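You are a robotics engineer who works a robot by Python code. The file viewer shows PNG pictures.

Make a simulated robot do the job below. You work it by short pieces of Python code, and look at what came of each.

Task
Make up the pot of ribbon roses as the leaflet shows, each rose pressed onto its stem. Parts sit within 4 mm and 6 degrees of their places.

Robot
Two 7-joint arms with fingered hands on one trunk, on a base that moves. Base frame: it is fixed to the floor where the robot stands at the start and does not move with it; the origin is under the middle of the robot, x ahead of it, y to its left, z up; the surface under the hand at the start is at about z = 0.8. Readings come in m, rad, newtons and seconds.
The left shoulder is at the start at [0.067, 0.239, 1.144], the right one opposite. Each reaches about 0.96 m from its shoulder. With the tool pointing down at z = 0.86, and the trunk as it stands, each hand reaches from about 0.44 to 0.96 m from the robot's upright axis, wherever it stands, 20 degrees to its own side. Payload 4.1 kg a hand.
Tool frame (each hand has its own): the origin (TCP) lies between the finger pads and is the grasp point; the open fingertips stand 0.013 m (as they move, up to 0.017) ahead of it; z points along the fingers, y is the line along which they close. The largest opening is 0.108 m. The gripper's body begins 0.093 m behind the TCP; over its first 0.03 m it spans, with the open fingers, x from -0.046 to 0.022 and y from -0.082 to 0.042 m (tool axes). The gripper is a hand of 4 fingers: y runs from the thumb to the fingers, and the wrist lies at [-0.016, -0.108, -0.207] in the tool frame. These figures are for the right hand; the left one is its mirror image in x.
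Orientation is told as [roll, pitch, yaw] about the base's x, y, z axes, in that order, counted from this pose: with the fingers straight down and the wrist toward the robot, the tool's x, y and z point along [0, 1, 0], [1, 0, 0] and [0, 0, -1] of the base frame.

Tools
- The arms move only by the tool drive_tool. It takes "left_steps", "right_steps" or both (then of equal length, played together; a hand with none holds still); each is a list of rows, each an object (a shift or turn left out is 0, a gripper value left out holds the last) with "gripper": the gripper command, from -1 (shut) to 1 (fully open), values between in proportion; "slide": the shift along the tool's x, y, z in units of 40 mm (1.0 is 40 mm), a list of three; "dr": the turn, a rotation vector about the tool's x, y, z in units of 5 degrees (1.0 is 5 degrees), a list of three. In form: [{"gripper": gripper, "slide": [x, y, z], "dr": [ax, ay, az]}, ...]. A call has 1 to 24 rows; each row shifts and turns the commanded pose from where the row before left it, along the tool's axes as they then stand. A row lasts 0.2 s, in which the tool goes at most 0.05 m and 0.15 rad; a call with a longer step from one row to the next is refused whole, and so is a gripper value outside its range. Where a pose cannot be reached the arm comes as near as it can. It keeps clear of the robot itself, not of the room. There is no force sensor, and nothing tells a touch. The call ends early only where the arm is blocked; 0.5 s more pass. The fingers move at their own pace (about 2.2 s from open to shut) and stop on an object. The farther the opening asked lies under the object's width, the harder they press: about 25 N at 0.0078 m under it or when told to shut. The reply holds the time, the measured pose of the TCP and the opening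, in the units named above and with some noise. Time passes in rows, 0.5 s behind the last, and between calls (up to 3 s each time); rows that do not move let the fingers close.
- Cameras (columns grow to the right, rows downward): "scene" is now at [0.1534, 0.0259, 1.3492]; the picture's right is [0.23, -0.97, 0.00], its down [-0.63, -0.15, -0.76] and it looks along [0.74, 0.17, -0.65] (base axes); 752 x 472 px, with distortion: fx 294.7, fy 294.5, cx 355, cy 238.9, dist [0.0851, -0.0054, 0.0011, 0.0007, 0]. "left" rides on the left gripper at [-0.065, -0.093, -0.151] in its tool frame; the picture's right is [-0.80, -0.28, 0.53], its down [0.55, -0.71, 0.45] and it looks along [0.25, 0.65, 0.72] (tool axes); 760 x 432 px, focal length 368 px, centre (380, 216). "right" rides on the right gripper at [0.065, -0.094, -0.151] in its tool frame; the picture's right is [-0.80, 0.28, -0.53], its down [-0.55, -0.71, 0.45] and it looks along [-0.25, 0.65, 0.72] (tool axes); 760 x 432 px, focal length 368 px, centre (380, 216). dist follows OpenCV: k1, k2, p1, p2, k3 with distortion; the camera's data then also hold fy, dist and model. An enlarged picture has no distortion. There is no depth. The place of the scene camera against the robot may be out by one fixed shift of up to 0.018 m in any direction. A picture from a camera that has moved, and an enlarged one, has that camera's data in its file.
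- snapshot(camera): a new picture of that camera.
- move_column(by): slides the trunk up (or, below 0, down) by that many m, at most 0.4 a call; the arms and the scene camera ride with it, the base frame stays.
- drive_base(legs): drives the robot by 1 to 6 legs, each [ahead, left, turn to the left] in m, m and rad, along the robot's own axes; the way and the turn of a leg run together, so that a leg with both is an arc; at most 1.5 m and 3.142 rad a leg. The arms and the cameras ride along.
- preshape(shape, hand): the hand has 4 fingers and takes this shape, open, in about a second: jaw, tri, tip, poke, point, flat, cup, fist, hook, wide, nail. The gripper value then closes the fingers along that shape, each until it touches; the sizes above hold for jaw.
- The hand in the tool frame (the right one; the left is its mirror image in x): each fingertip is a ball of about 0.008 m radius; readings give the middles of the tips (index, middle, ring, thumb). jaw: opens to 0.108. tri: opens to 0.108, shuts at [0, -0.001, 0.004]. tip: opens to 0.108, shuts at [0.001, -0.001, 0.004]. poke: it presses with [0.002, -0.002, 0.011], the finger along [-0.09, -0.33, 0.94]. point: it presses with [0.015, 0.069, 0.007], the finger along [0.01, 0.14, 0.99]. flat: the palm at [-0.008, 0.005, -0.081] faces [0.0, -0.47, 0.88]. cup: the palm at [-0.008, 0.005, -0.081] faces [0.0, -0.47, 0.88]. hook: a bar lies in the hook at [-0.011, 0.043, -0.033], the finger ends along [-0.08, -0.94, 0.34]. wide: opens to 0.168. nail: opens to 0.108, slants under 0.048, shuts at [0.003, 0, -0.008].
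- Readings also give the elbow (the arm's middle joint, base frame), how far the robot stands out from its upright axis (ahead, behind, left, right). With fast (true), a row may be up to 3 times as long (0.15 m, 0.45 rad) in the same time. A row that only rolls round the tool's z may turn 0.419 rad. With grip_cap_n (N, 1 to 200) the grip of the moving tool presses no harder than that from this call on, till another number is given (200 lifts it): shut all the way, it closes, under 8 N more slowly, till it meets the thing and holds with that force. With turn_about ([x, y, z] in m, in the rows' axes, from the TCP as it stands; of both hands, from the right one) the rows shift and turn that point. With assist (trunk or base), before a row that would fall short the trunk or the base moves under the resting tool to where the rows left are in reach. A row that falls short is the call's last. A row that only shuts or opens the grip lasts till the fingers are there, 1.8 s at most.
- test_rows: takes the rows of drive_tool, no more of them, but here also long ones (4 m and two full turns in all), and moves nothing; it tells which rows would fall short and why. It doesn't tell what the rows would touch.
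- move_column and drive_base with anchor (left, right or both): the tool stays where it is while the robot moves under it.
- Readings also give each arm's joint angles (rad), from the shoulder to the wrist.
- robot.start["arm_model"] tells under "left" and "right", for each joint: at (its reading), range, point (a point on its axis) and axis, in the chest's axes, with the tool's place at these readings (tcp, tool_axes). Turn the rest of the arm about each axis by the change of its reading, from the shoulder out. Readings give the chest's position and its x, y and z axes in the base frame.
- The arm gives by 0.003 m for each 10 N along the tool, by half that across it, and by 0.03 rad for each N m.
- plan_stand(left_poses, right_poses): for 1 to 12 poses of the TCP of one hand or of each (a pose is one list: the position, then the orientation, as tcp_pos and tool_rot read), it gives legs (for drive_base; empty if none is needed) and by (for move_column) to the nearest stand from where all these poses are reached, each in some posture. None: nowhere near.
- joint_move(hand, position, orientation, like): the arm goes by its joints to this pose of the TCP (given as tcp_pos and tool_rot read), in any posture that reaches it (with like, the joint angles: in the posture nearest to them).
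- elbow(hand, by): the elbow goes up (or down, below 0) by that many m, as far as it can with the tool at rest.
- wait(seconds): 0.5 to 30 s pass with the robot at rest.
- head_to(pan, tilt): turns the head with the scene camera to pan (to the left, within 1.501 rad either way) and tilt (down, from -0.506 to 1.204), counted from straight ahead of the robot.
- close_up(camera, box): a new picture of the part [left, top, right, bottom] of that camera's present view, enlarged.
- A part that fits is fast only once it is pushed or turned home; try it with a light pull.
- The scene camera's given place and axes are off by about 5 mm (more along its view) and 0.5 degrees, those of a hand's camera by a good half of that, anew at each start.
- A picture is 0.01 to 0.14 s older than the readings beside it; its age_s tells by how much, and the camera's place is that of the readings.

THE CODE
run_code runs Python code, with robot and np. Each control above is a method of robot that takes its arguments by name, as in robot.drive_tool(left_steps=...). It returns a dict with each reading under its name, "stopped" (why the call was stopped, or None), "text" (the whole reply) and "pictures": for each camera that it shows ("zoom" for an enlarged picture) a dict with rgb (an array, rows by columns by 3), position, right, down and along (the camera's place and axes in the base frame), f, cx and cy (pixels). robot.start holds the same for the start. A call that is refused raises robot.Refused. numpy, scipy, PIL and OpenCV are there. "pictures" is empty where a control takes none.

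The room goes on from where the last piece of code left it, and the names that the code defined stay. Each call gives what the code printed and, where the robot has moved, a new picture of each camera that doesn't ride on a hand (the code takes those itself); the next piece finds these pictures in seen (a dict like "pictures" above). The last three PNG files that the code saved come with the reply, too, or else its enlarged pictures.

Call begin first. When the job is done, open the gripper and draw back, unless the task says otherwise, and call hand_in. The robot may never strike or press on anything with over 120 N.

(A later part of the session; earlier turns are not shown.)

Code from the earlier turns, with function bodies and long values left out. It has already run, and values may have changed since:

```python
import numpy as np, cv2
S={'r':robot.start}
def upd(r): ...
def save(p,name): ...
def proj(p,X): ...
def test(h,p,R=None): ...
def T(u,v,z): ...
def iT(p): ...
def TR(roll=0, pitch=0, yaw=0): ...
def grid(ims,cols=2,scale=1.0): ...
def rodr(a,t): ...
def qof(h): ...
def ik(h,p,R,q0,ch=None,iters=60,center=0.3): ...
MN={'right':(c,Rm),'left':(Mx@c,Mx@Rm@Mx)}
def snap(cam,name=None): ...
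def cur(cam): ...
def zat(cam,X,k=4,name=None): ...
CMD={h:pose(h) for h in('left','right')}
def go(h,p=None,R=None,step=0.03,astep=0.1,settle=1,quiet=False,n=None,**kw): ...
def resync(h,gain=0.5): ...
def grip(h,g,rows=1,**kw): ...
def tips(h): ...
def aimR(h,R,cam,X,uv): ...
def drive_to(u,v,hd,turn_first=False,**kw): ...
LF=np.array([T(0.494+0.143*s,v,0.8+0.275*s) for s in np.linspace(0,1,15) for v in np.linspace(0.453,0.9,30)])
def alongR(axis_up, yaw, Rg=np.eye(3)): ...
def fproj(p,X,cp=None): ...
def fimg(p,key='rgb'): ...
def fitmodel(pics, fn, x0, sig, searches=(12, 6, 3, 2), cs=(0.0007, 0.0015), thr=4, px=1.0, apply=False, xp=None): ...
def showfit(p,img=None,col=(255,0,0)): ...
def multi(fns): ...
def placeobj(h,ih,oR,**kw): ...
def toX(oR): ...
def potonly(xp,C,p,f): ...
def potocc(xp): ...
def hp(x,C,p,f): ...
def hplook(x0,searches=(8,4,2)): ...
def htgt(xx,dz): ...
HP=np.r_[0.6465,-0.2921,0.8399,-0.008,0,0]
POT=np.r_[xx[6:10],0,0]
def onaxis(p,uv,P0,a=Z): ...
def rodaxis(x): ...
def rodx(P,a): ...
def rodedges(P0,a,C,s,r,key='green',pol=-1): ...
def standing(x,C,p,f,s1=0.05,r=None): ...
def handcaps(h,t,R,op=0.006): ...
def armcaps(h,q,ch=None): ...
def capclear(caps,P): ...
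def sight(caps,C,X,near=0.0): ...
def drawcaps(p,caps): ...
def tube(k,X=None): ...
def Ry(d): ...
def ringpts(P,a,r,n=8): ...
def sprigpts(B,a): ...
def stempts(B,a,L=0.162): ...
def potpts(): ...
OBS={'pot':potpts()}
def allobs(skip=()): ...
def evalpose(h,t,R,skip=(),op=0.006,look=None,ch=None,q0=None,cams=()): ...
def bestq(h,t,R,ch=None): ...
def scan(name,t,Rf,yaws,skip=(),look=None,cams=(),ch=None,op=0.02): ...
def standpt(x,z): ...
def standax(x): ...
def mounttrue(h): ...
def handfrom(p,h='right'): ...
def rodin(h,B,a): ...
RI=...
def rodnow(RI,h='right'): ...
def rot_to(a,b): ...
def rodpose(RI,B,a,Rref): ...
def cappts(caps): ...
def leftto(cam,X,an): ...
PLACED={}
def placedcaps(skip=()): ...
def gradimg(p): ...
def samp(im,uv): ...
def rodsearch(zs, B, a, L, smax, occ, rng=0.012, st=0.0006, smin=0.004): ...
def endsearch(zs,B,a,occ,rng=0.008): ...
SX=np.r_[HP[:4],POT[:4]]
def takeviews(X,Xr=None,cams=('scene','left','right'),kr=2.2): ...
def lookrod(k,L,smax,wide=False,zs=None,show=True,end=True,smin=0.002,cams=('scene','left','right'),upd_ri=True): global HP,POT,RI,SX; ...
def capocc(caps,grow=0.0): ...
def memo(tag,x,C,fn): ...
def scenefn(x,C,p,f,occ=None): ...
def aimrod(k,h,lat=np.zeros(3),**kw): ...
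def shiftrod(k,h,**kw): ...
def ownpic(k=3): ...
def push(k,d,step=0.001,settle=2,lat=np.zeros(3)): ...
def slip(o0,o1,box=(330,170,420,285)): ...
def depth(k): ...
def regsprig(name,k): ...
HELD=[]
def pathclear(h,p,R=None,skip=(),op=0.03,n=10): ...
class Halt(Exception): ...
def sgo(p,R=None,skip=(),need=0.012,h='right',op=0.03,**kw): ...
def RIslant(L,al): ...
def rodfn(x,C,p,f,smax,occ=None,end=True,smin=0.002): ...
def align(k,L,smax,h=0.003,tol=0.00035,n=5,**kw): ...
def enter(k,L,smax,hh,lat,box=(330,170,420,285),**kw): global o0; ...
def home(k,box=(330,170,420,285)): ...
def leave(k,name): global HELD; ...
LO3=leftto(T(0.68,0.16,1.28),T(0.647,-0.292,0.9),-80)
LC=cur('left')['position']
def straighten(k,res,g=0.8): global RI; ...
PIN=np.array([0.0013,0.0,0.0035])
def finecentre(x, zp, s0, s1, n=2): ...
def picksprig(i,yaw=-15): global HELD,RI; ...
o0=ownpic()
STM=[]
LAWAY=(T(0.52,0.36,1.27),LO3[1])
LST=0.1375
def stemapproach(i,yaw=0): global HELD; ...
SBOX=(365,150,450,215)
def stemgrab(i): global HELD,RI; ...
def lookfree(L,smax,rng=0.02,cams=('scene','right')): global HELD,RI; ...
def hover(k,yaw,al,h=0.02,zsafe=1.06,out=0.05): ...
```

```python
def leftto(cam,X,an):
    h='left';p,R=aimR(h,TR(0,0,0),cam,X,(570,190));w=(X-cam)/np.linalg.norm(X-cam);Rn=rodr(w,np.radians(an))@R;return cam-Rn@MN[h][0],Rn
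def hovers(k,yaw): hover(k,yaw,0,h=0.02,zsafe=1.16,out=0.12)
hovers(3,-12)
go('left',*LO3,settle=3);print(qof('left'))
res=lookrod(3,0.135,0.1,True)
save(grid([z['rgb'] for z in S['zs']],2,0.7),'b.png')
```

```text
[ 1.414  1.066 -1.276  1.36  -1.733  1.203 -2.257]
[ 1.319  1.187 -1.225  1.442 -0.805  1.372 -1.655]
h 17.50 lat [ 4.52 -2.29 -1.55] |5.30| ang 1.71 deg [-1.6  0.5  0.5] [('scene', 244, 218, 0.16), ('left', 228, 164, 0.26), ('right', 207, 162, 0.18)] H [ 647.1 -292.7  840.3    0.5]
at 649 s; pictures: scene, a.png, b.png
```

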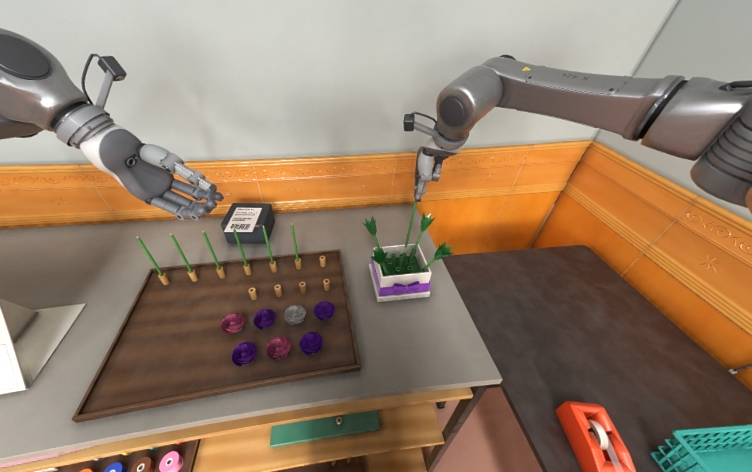

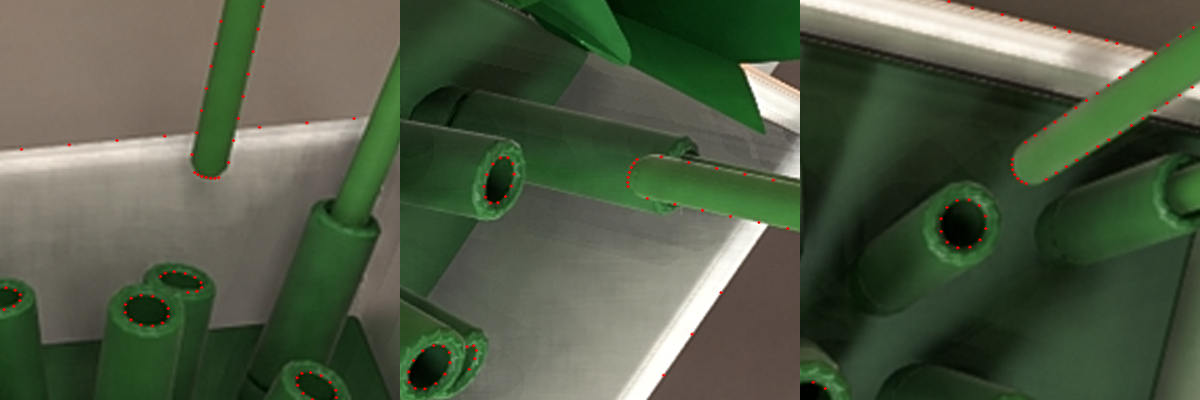

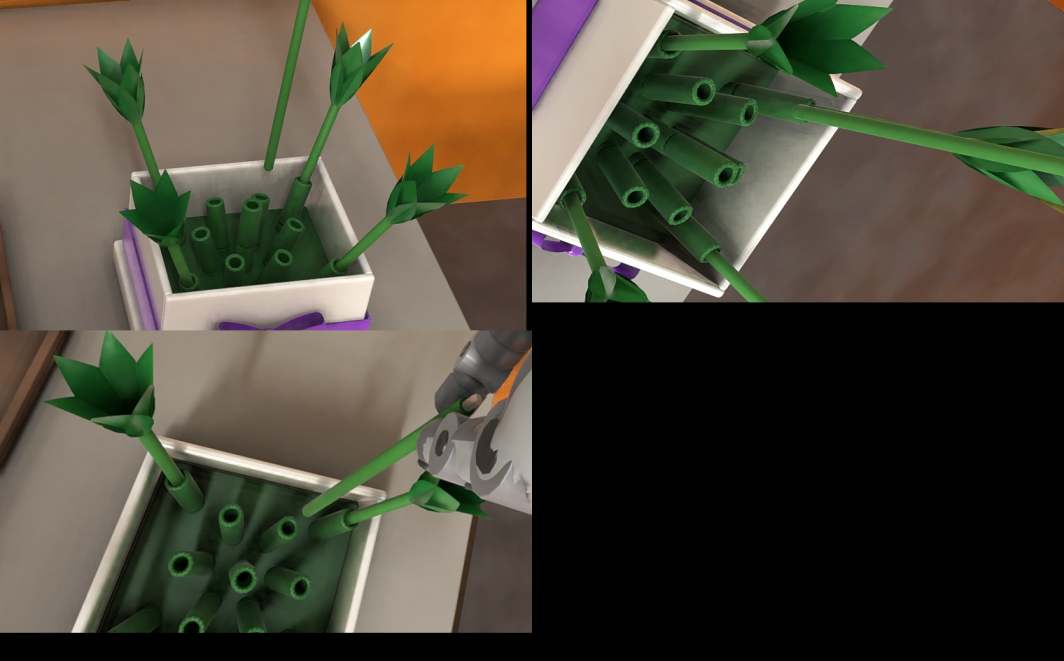

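```python
def pinbox():
    o=ownpic();B,a=rodnow(RI);c=proj(o,B+a*0.154)
    g=cv2.GaussianBlur(fimg(o,'green')[...,0],(0,0),2);return tuple(int(v) for v in(c[0]-26,c[1]-20,c[0]+20,c[1]+24))
def stemin(k):
    global PB
    aimrod(k,0.005,settle=4);res=lookrod(k,LST,0.1)
    hh,lat=align(k,LST,0.1);PB=pinbox()
    e=enter(k,LST,0.1,hh,lat,box=PB)
    o1=ownpic();ims=[cv2.rectangle(o['rgb'].copy(),PB[:2],PB[2:],(255,255,0))[150:400,250:600] for o in(o0,o1)];save(grid(ims,2),'b.png')
    return e
e=stemin(3)
```

```text
h 5.70 lat [-4.62  0.78  1.35] |4.88| ang 2.25 deg [ 2.1 -0.3 -0.7] [('scene', 243, 215, 0.15), ('left', 224, 170, 0.18), ('right', 199, 168, 0.19)] H [ 646.7 -292.3  840.4    0.2]
dev right [ 0.7 -2.1 -2.1] [ 1. -7. -6.]
h 2.42 lat [ 2.79  0.49 -0.66] |2.91| ang 0.72 deg [ 0.7 -0.2 -0.2] [('scene', 234, 211, 0.14), ('left', 218, 164, 0.21), ('right', 195, 157, 0.24)] H [ 647.  -292.2  840.4   -0. ]
h 3.21 lat [ 0.19 -0.02 -0.05] |0.20| ang 0.91 deg [ 0.8 -0.3 -0.3] [('scene', 235, 211, 0.14), ('left', 216, 163, 0.17), ('right', 195, 166, 0.21)] H [ 647.  -292.2  840.5    0.6]
depth -5.0 dev 0.2 -1.2 slip (0, 0, 0.99)
h -4.71 lat [-0.37  0.59  0.19] |0.72| ang 0.88 deg [ 0.8 -0.1 -0.2] [('scene', 228, 202, 0.15), ('left', 209, 163, 0.16), ('right', 180, 146, 0.18)] H [ 647.  -292.3  840.4    0.4]
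at 656 s; pictures: scene, a.png, b.png
```

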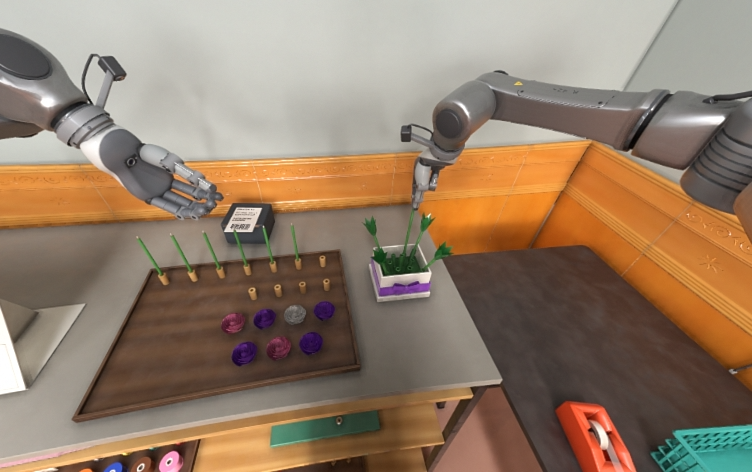

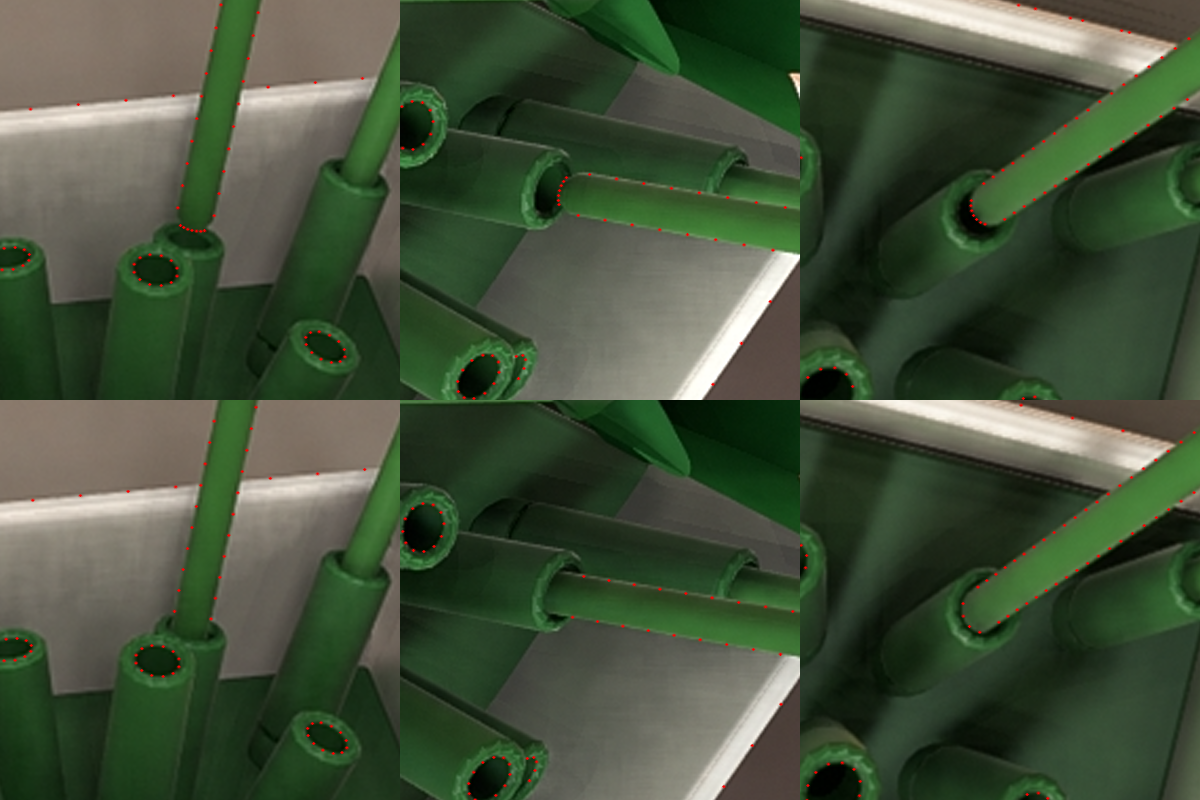

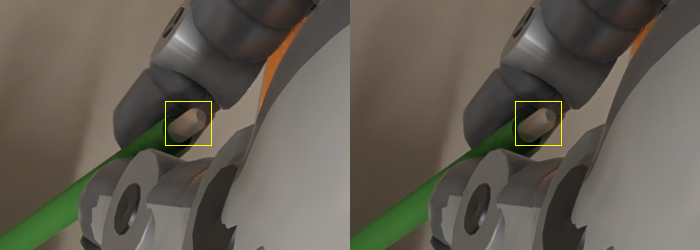

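```python
def leavestem(k):
    global HELD
    grip('right',-0.68,rows=2);HELD=[]
    M_,at=tube(k);go('right',CMD['right'][0]+at*0.04,step=0.008,settle=0)
    B=M_-at*0.03;OBS['S%d'%k]=stempts(B,at,0.158);PLACED['S%d'%k]=[(M_,B+at*0.158,0.0035)]
    sgo(CMD['right'][0]+[0,0,0.06],need=0.003,op=0.018)
def potviews():
    save(grid([zat('scene',T(0.647,-0.29,0.93),4)['rgb'],zat('left',T(0.647,-0.29,0.94),2.6)['rgb']],2,0.7),'c.png')
straighten(3,e[2]);home(3,PB);leavestem(3);potviews()
go('left',*LAWAY)
stemapproach(5)
```

```text
-16.0 -0.2 (0, 0, 1.0) | -26.0 -0.8 (0, 0, 0.99) | -30.0 -0.8 (0, 0, 0.99) | -32.0 0.9 (1, -4, 0.98) | 
dev right [3.3 0.3 0.1] [-4. -2. -1.]
[725.4577 -31.6002   3.1277  -1.761 ] [('right', 40, 40, 0.1), ('scene', 40, 40, 0.2)]
hand-CMD [ 1.9338  0.7811 -1.0582]
off -0.70 mm m.n 0.82 [('right', 20, 19, 0.13)]
off 0.76 mm m.n 0.82 [('right', 20, 20, 0.04)]
off 0.32 mm m.n 0.82 [('right', 20, 20, 0.05)]
at 678 s; pictures: scene, c.png, a.png, b.png
```

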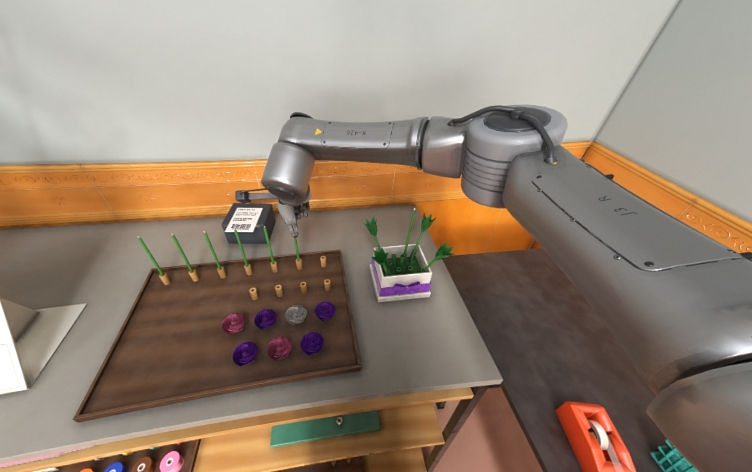

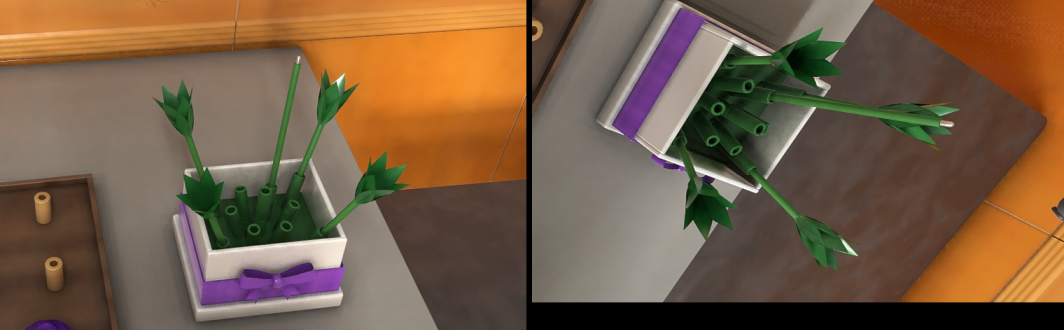

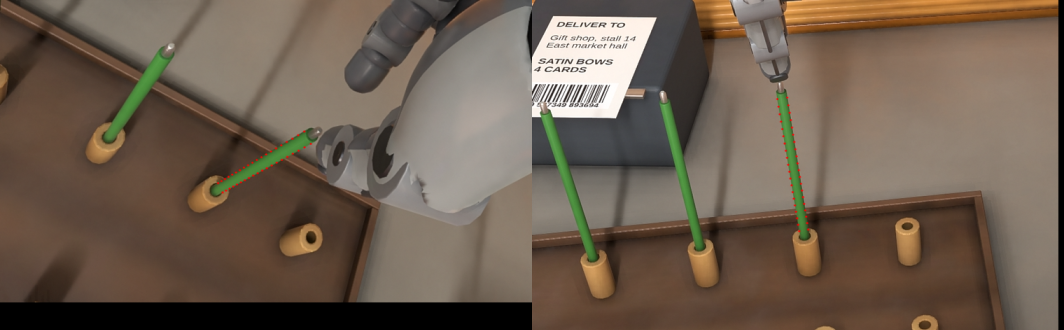

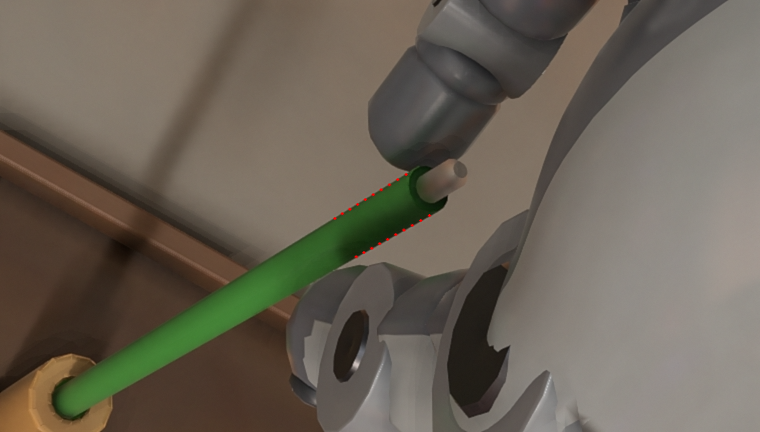

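```python
SBOX=(415,255,460,298)
def bestyaw(k,s=0.108,yaws=range(-100,31,10),skip=(),op=0.018):
    M_,a=tube(k);sc=cur('scene')['position'];out=[]
    for y in yaws:
        R=alongR(a,y);t=M_+a*s;q,e,m=ik('right',t,R,[1.4,1.1,-1.4,1.5,-1.9,1.1,-1.8],iters=25)
        if e>0.002 or q[5]<0.35: continue
        caps=handcaps('right',t,R,op)+armcaps('right',q);c=capclear(caps,allobs(skip));v=min(sight(caps,C,M_+a*0.005) for C in(sc,LC))
        out.append((min(m/0.5,c/0.015,v/0.012)+0.1*m+c*5,y,round(m,2),round(c*1000),round(v*1000)))
    out.sort(reverse=True);print('yaws',[o[1:] for o in out[:3]]);return out[0][1]
def carry(i,k):
    stemgrab(i);lookfree(LST,0.11)
    hovers(k,bestyaw(k))
    go('left',*LO3,settle=3)
    return lookrod(k,LST,0.1,True)
res=carry(5,4)
```

```text
0.0057 [[1.8, 7.7, 3.6], [0.8, -8.8, 2.6]]
drift (0, 0, 1.0)
in hand [  2.2  -3.3 142.2] [ 0.0094  0.0438 -0.999 ] [('scene', 59, 59, 0.23), ('right', 59, 59, 0.28)]
yaws [(-60, np.float64(0.65), 20, 64), (-70, np.float64(0.58), 24, 65), (-50, np.float64(0.74), 16, 63)]
dev right [ 2.9 -1.3 -0.4] [-0. -0. -0.]
[ 1.471  1.189 -1.347  1.677 -1.868  1.494 -1.22 ]
h 23.00 lat [-1.13  0.76  0.23] |1.38| ang 1.01 deg [1.  0.2 0. ] [('scene', 232, 209, 0.17), ('left', 216, 154, 0.13), ('right', 176, 151, 0.15)] H [ 646.9 -292.9  840.5   -0.3]
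at 698 s; pictures: scene, b.png, a.png
```

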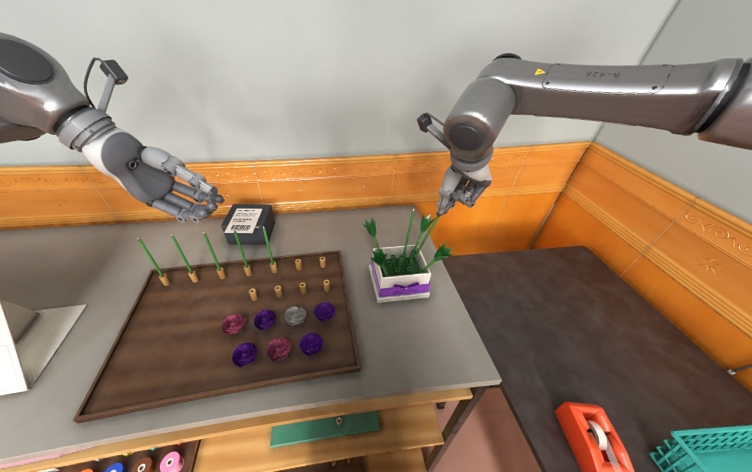

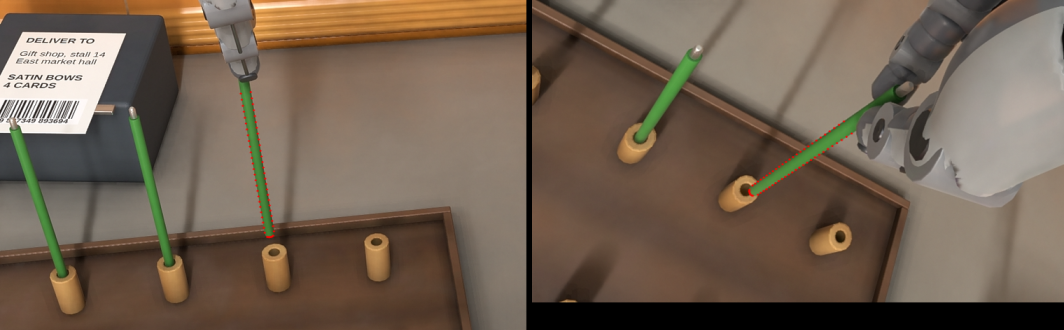

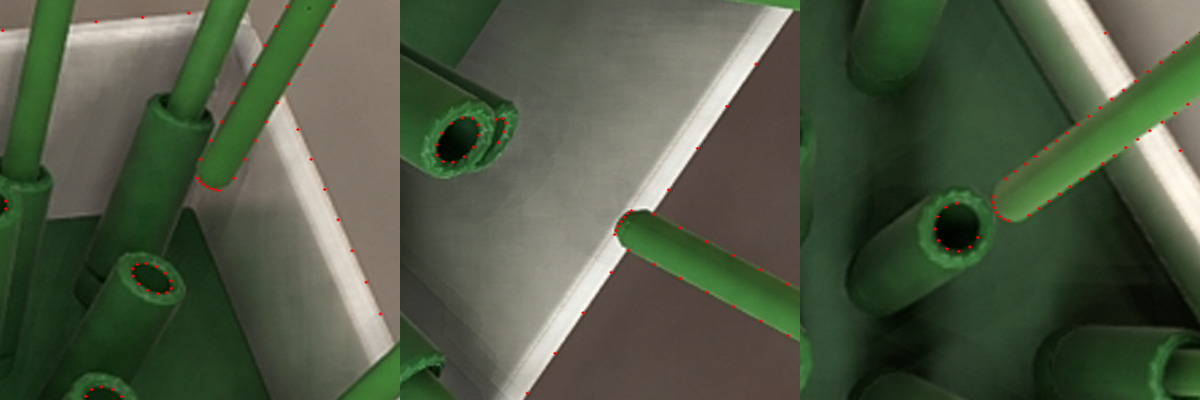

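```python
def crops(zs,X,half=0.032,size=400):
    ims=[]
    for z in zs:
        cp=z.get('fitcp');c=fproj(z,[X],cp)[0];w=half*z['f']/np.linalg.norm(X-z['position'])
        Mx=np.array([[1,0,w-c[0]],[0,1,w-c[1]]])*(size/2/w)
        im=cv2.warpAffine(z['rgb'],Mx,(size,size),flags=cv2.INTER_CUBIC)
        if 'fituv' in z:
          for u in (z['fituv']-0.5)@Mx[:,:2].T+Mx[:,2]:
            if 0<u[0]<size and 0<u[1]<size: cv2.circle(im,(int(u[0]*16),int(u[1]*16)),14,(255,0,0),-1,cv2.LINE_AA,4)
        ims.append(im)
    return grid(ims,len(ims))
def lookrod(k,L,smax,wide=False,zs=None,show=True,end=True,smin=0.002,cams=('scene','left','right'),upd_ri=True):
    global RI,SX,HP,POT
    M_,at=tube(k);B,a=rodnow(RI)
    if zs is None:
        Xc=(T(HP[0],HP[1],0.885)+B+a*smax*0.4)/2;zs=takeviews(Xc,(M_+T(HP[0],HP[1],0.885))/2,cams)
    for z in zs: z['cs']=(0.0012,0.002)
    tc=[(tube(j)[0]-tube(j)[1]*0.03,tube(j)[0]-tube(j)[1]*0.003,0.0058) for j in range(11) if j!=k]
    hc=handcaps('right',*CMD['right'])+placedcaps();o1=capocc(hc+[(B,B+a*L,0.0035)],0.001);po=potocc(SX[4:8]);o2=lambda C,P:capocc(hc+tc,0.001)(C,P)|po(C,P)
    sg=[.003,.003,.0003,.02]*2
    sx,info=fitmodel(zs,multi(lambda x,C,p,f:scenefn(x,C,p,f,o1)),SX,sg,searches=(14,6,3) if wide else (10,4),apply=True)
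    B,a=rodsearch(zs,B,a,L,smax,o2,0.012 if wide else 0.006,0.0006 if wide else 0.0004,smin=smin+0.002)
    if end: B=endsearch(zs,B,a,o2,0.008 if wide else 0.002)
    x,info=fitmodel(zs,multi(lambda x,C,p,f:scenefn(x[:8],C,p,f,o1)+rodfn(x[8:],C,p,f,smax,o2,end,smin)),np.r_[sx,rodx(B,a)],sg+[.003,.003,.002 if end else 1e-4,.05,.05],searches=(4,2.5),thr=3)
    SX=x[:8];HP=np.r_[SX[:4],0,0];POT=np.r_[SX[4:],0,0];B,a=rodaxis(x[8:]);M_,at=tube(k)
    if upd_ri: RI=rodin('right',B,a)
    d=B-M_;h=d@at;lat=d-h*at
    print('h %.2f lat %s |%.2f| ang %.2f'%(h*1000,(iT(lat)*1000).round(2),np.linalg.norm(lat)*1000,np.degrees(np.arccos(min(1,a@at)))),[(i[1],i[2]) for i in info],'H',(SX[:4]*1000).round(1))
    S['crop']=crops(zs,M_+at*max(h,0)*0.5+at*0.006);S['zs']=zs
    if show: save(S['crop'],'a.png')
    return h,lat,B,a
e=stemin(4)
```

```text
dev right [ 1.3 -2.9 -0.6] [ 3. -3.  0.]
h 4.42 lat [-0.46  0.46  0.14] |0.67| ang 0.08 [(227, 203), (213, 158), (170, 149)] H [ 646.9 -292.9  840.4    0. ]
h 2.80 lat [-0.01  0.45  0.14] |0.47| ang 0.09 [(222, 201), (209, 154), (167, 146)] H [ 647.  -292.6  840.4   -0.2]
h 2.78 lat [-0.    0.45  0.14] |0.47| ang 0.09 [(221, 203), (208, 155), (167, 147)] H [ 646.9 -292.6  840.4    0.2]
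h 2.84 lat [ 0.09 -0.29 -0.09] |0.31| ang 0.06 [(222, 202), (210, 156), (167, 141)] H [ 646.8 -292.6  840.4    0. ]
depth -5.0 dev -1.3 -1.2 slip (0, 0, 1.0)
h -5.20 lat [-0.07  0.11  0.03] |0.13| ang 0.16 [(214, 189), (203, 152), (165, 139)] H [ 647.2 -292.5  840.4    0.1]
at 706 s; pictures: scene, a.png, b.png
```

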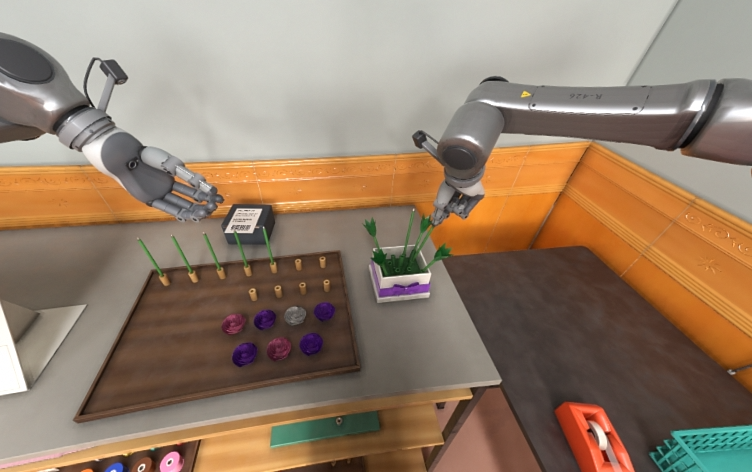

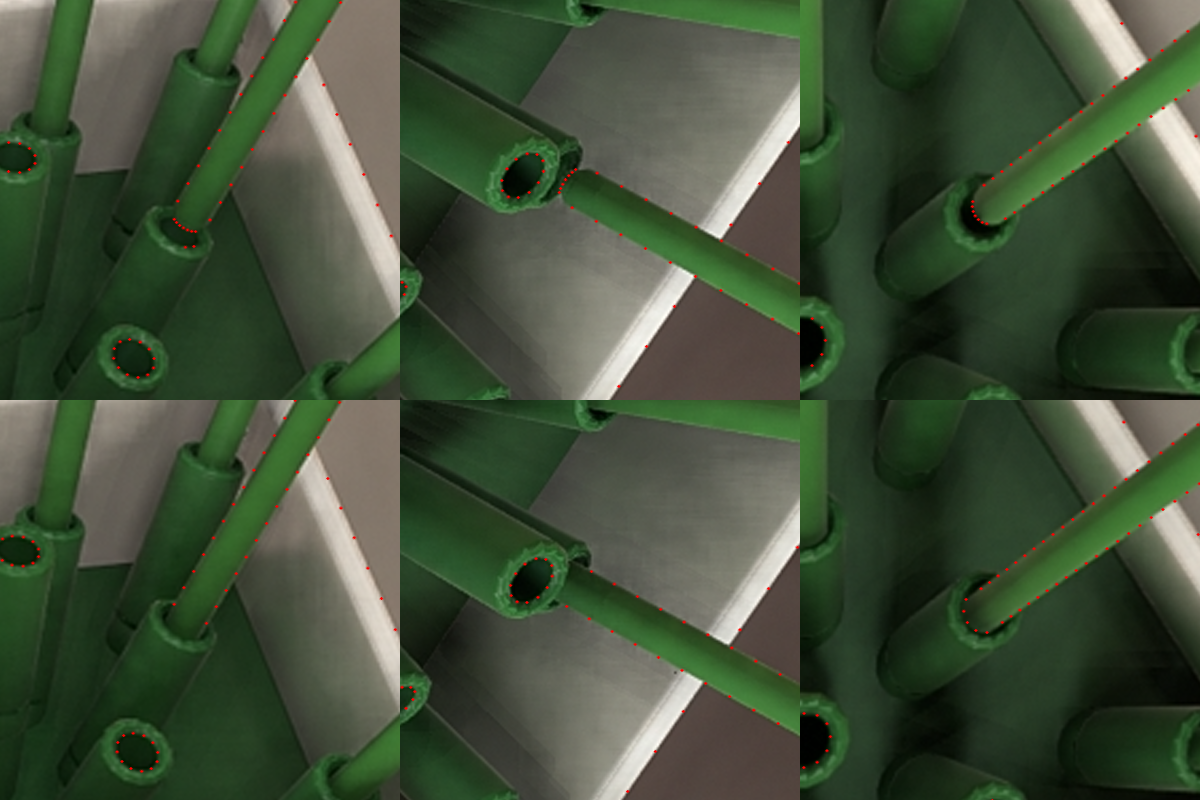

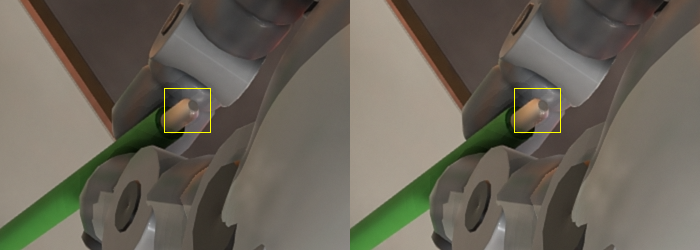

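```python
def finish(k,e):
    if e[2][3]@tube(k)[1]<np.cos(np.radians(0.5)): straighten(k,e[2])
    home(k,PB);leavestem(k);potviews();go('left',*LAWAY)
finish(4,e)
stemapproach(4)
res=carry(4,2)
```

```text
-16.0 -1.3 (0, 0, 0.99) | -26.0 -1.8 (0, 0, 0.98) | -30.0 -1.4 (-1, 0, 0.99) | -32.0 0.6 (0, -1, 0.97) | 
dev right [ 3.6  2.3 -0.4] [-2. -3. -1.]
[724.7913  34.6348   2.032   -1.984 ] [('right', 40, 40, 0.13), ('scene', 40, 40, 0.23)]
hand-CMD [3.1612 2.0437 0.1333]
dev right [2.5 1.5 1.3] [-2. -3. -1.]
off -0.37 mm m.n 0.82 [('right', 20, 20, 0.05)]
0.0005 [[1.9, 8.0, 3.9], [1.3, -10.4, 3.8]]
drift (0, 0, 1.0)
in hand [  2.4  -4.5 138.9] [-0.019   0.0455 -0.9988] [('scene', 59, 59, 0.11), ('right', 57, 49, 0.23)]
yaws [(-10, np.float64(0.71), 20, 53), (0, np.float64(0.66), 18, 55), (-20, np.float64(0.63), 17, 51)]
dev right [ 2.1 -0.2  2.2] [-1. -1.  2.]
[ 1.592  0.813 -1.414  1.309 -1.888  1.417 -2.183]
h 19.77 lat [-6.8   1.22  1.62] |7.10| ang 3.08 [(219, 192), (209, 171), (188, 150)] H [ 646.5 -292.4  840.4   -0.1]
at 745 s; pictures: scene, c.png, b.png, a.png
```

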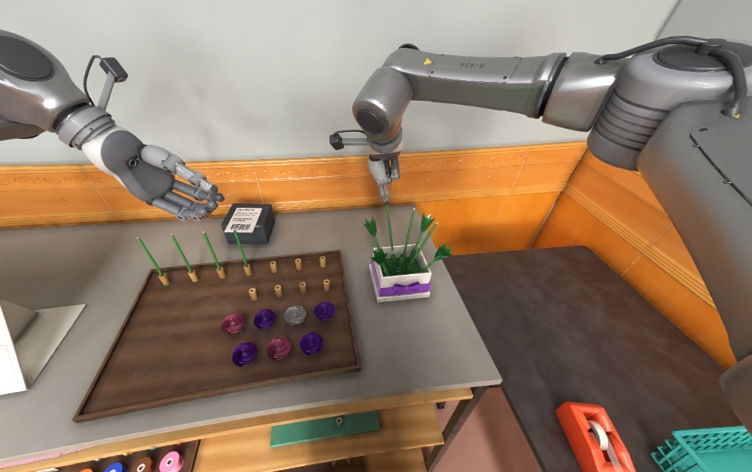

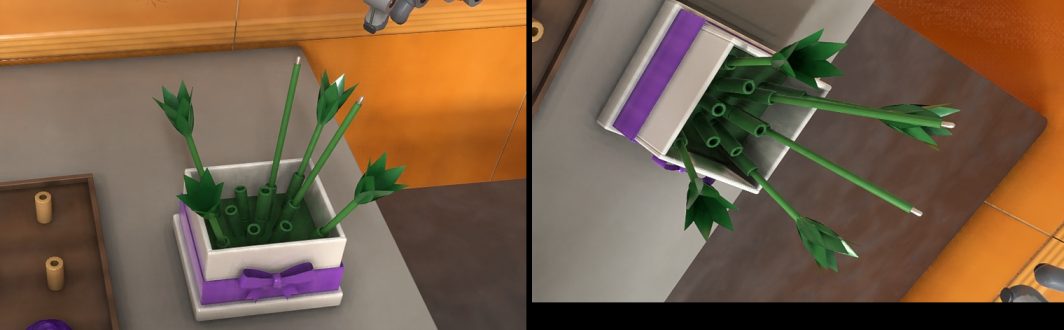

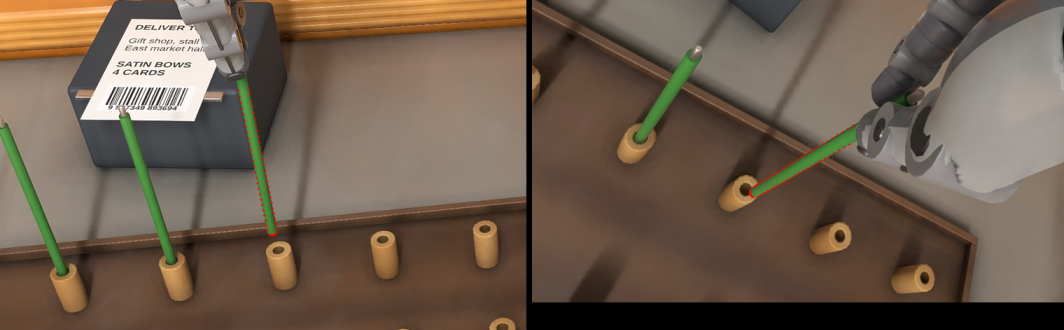

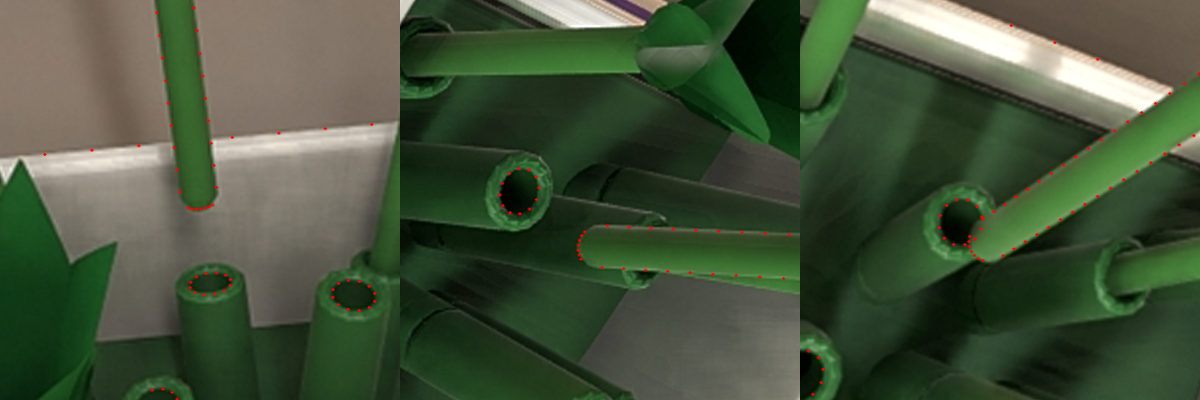

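```python
e=stemin(2)
```

```text
dev right [ 3.3 -0.4  1.1] [ 1. -2.  3.]
h 5.66 lat [ 0.16  0.67 -0.15] |0.71| ang 0.31 [(214, 185), (194, 160), (191, 131)] H [ 647.  -292.5  840.5    0.6]
h 2.64 lat [-0.53  0.16  0.11] |0.56| ang 0.31 [(208, 182), (189, 156), (190, 130)] H [ 647.1 -292.7  840.5    0.4]
dev right [ 2.9 -1.3  0.6] [ 1. -1.  3.]
h 3.06 lat [ 0.05 -0.09  0.  ] |0.10| ang 0.34 [(207, 179), (189, 156), (190, 131)] H [ 647.3 -292.7  840.5    1. ]
depth -5.0 dev 1.1 0.9 slip (0, 0, 0.98)
h -4.77 lat [ 0.14 -0.36  0.02] |0.39| ang 0.57 [(200, 179), (185, 150), (178, 124)] H [ 647.2 -292.6  840.5    2.6]
at 751 s; pictures: scene, a.png, b.png
```

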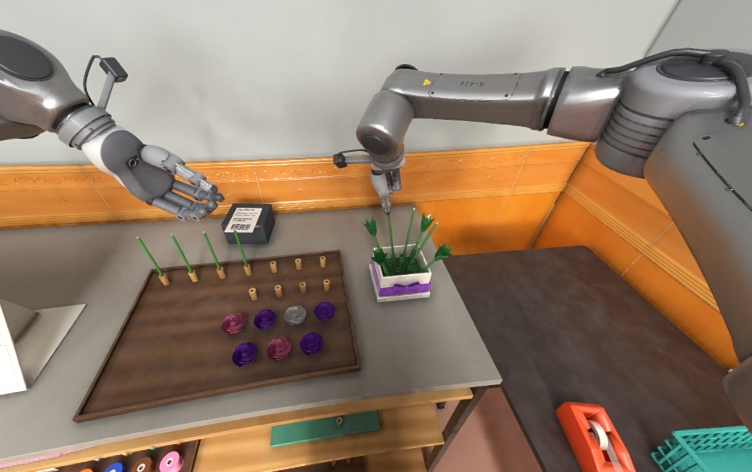

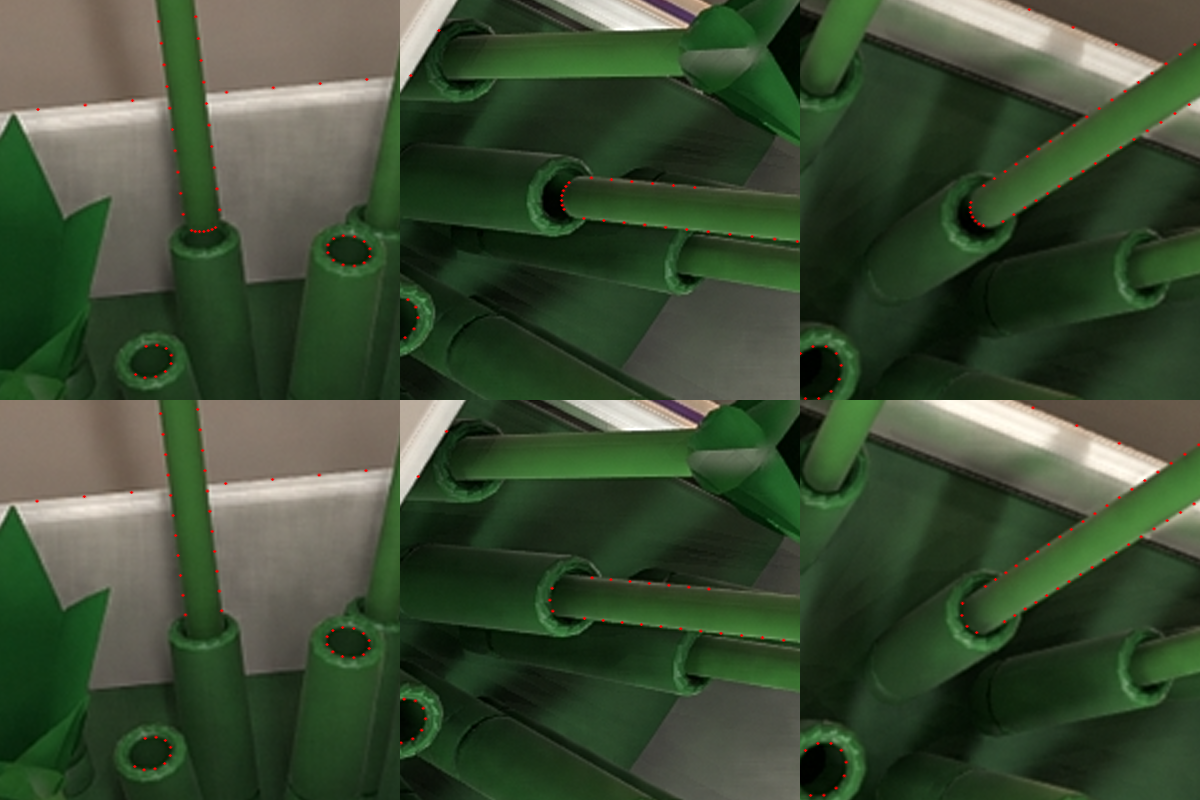

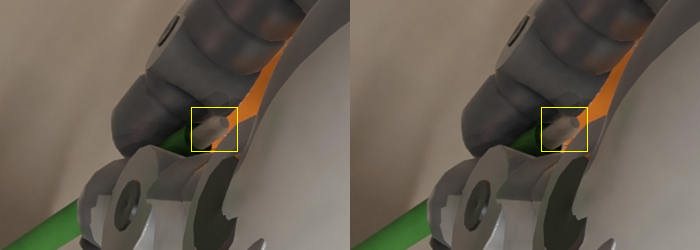

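```python
finish(2,e)
go('left',LAWAY[0]+T(-0.02,0.08,0.02))
stemapproach(3,10)
res=carry(3,1)
```

```text
-16.0 0.4 (-2, 4, 0.82) | -26.0 -0.1 (-3, 5, 0.74) | -30.0 -0.2 (-2, 4, 0.73) | -32.0 0.7 (2, -2, 0.7) | 
dev right [ 3.7  0.3 -1. ] [-3.  2.  1.]
!! ['left hand out of reach, approached as far as the arm can: row 3 (row 3: joint 3, 6 at its end (1 is at the shoulder); short by 0.008 m and 0.0 rad)'] None
dev left [ 1.9 -9.9 -1.7] [-2. -2. -4.]
dev right [ 2.   1.5 -1.9] [-5.  5. -1.]
[722.5125  99.9783   0.7346  -1.5431] [('right', 40, 40, 0.11), ('scene', 40, 40, 0.2)]
hand-CMD [ 1.943  -0.0428  0.1599]
off 0.60 mm m.n 0.82 [('right', 20, 20, 0.12)]
dev right [ 2.6 -2.1  0.3] [-1. -3.  2.]
off 0.04 mm m.n 0.82 [('right', 20, 20, 0.08)]
0.0002 [[1.8, 7.9, 5.4], [1.4, -9.299999999999999, 3.7]]
drift (0, 0, 1.0)
in hand [  0.9  -9.2 140.6] [-0.0004  0.0717 -0.9974] [('scene', 59, 53, 0.19), ('right', 58, 58, 0.22)]
yaws [(-40, np.float64(0.43), 14, 35), (-30, np.float64(0.48), 12, 38), (-50, np.float64(0.38), 18, 17)]
dev right [ 1.6 -2.5 -2.1] [-0. -0.  0.]
[ 1.871  0.607 -1.806  1.58  -1.957  1.686 -1.211]
h 21.53 lat [ 7.38  0.1  -0.03] |7.38| ang 2.45 [(194, 175), (189, 142), (195, 162)] H [ 647.  -293.2  840.5    0.7]
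at 795 s; pictures: scene, c.png, b.png, a.png
```

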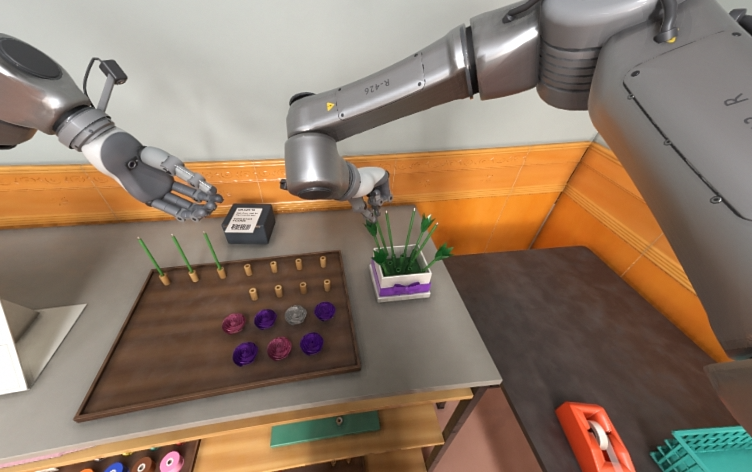

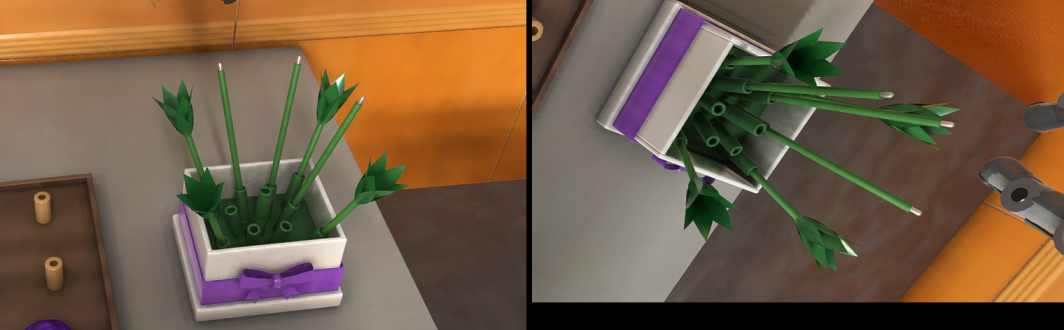

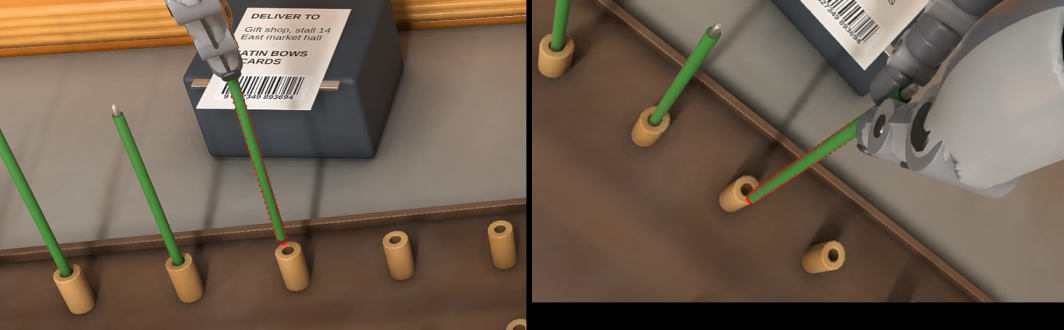

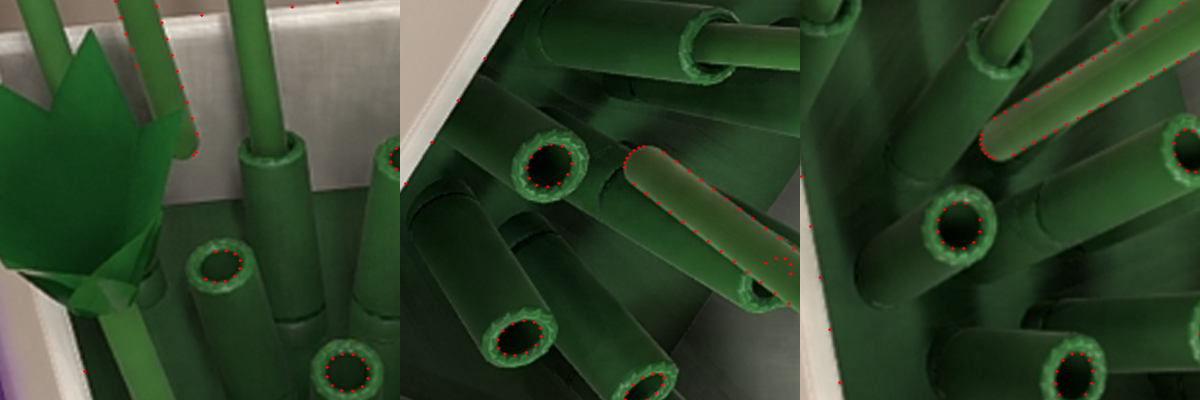

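```python
e=stemin(1)
```

```text
dev right [ 2.  -2.8 -0.4] [-2. -6.  1.]
h 4.40 lat [ 1.55 -0.81  0.25] |1.76| ang 0.43 [(193, 172), (181, 142), (186, 158)] H [ 646.8 -293.1  840.5    1.1]
dev right [ 2.5 -2.1 -0.1] [-2. -6.  1.]
h 2.91 lat [ 0.62  0.08 -0.02] |0.63| ang 0.39 [(189, 170), (178, 141), (184, 158)] H [ 646.7 -293.   840.6    1.3]
dev right [ 2.4 -3.1 -1.3] [-2. -6.  1.]
h 2.10 lat [-0.31 -0.03  0.01] |0.31| ang 0.36 [(184, 165), (177, 140), (183, 156)] H [ 646.7 -293.   840.6    1.1]
depth -5.0 dev -2.1 -1.2 slip (0, 0, 1.0)
h -4.78 lat [-0.25 -0.41  0.12] |0.49| ang 0.45 [(179, 161), (175, 137), (179, 151)] H [ 646.8 -292.5  840.6    2.4]
at 801 s; pictures: scene, a.png, b.png
```

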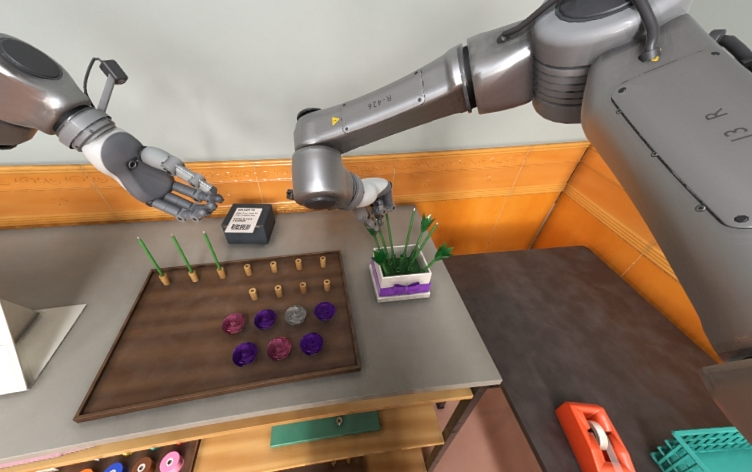

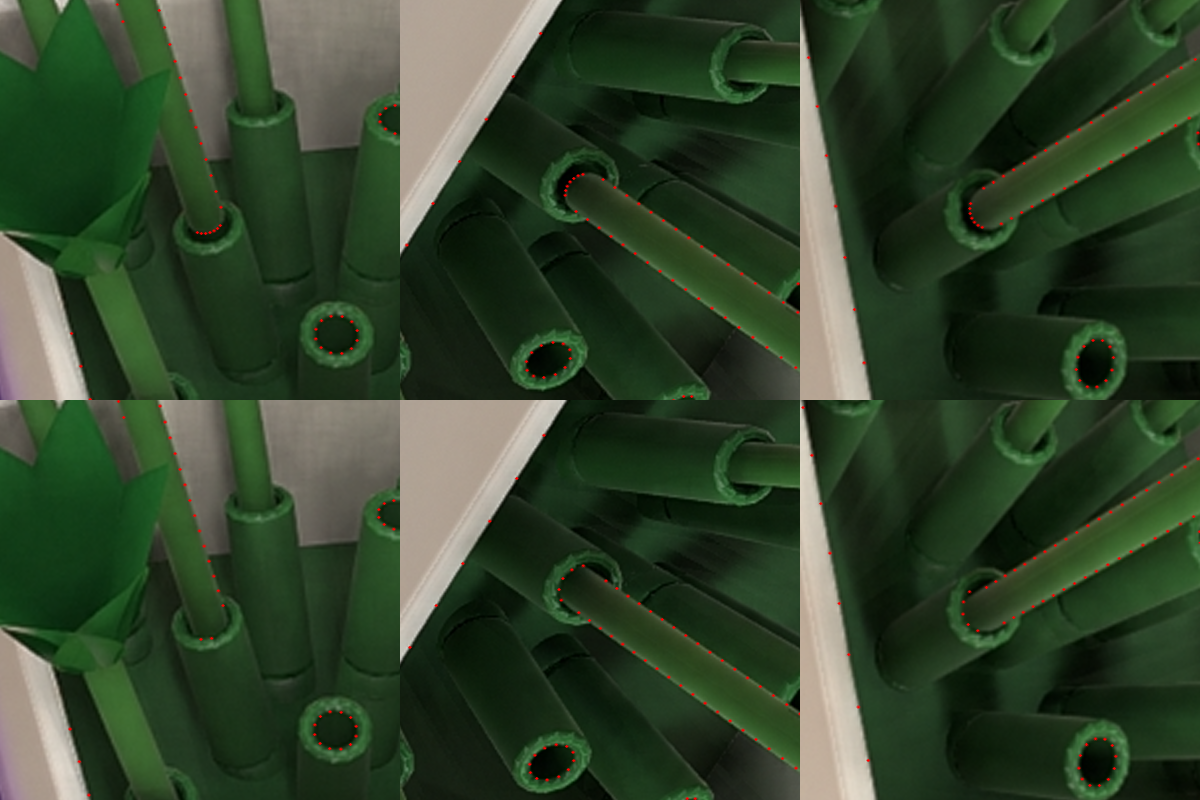

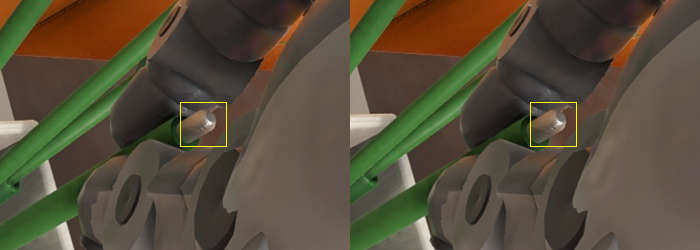

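```python
finish(1,e)
OBS['leaflet']=LF
sgo(T(0.64,-0.2,1.15),TR(0,0,0))
drive_to(-0.006,0.07,0)
upd(robot.head_to(pan=-0.3,tilt=0.72));upd(robot.wait(seconds=1));resync('right');resync('left')
LAWAY=CMD['left'];print(iT(LAWAY[0]),qof('left'))
stemapproach(2,10)
res=carry(2,5)
```

```text
-16.0 -1.6 (0, 0, 0.97) | -26.0 -1.2 (2, -2, 0.92) | -30.0 -2.2 (2, -2, 0.91) | -32.0 -1.0 (3, -3, 0.89) | 
dev right [ 1.5 -2.  -3.8] [-2. -6.  1.]
dev left [ 1.3  4.1 -0.9] [-3.  1.  0.]
base [-0.0102  0.0691  0.0573] None
[0.5173 0.5219 1.2679] [ 1.908  1.548 -2.094  1.038 -0.464  1.862 -2.293]
[722.3342 166.4395   2.0488  -1.633 ] [('right', 40, 40, 0.11), ('scene', 40, 40, 0.23)]
hand-CMD [ 0.2717  2.0941 -0.4252]
off -0.66 mm m.n 0.82 [('right', 20, 20, 0.24)]
off 0.39 mm m.n 0.83 [('right', 20, 20, 0.43)]
0.0013 [[2.0, 8.0, 4.8999999999999995], [0.9, -10.200000000000001, 3.1]]
drift (0, 0, 0.99)
in hand [  3.3  -7.2 139.9] [-0.0227  0.0524 -0.9984] [('scene', 59, 59, 0.25), ('right', 58, 58, 0.19)]
yaws [(0, np.float64(0.58), 18, 54), (-10, np.float64(0.53), 18, 52), (-20, np.float64(0.5), 17, 50)]
[ 1.482  1.759 -1.681  2.026 -2.239  0.454 -1.965]
dev left [0.7 2.9 1.9] [-1.  1.  3.]
h 18.59 lat [-2.1  -5.08 -1.33] |5.65| ang 1.16 [(192, 180), (176, 109), (181, 167)] H [ 646.8 -292.5  840.6    0.9]
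at 854 s; pictures: scene, c.png, b.png, a.png
```

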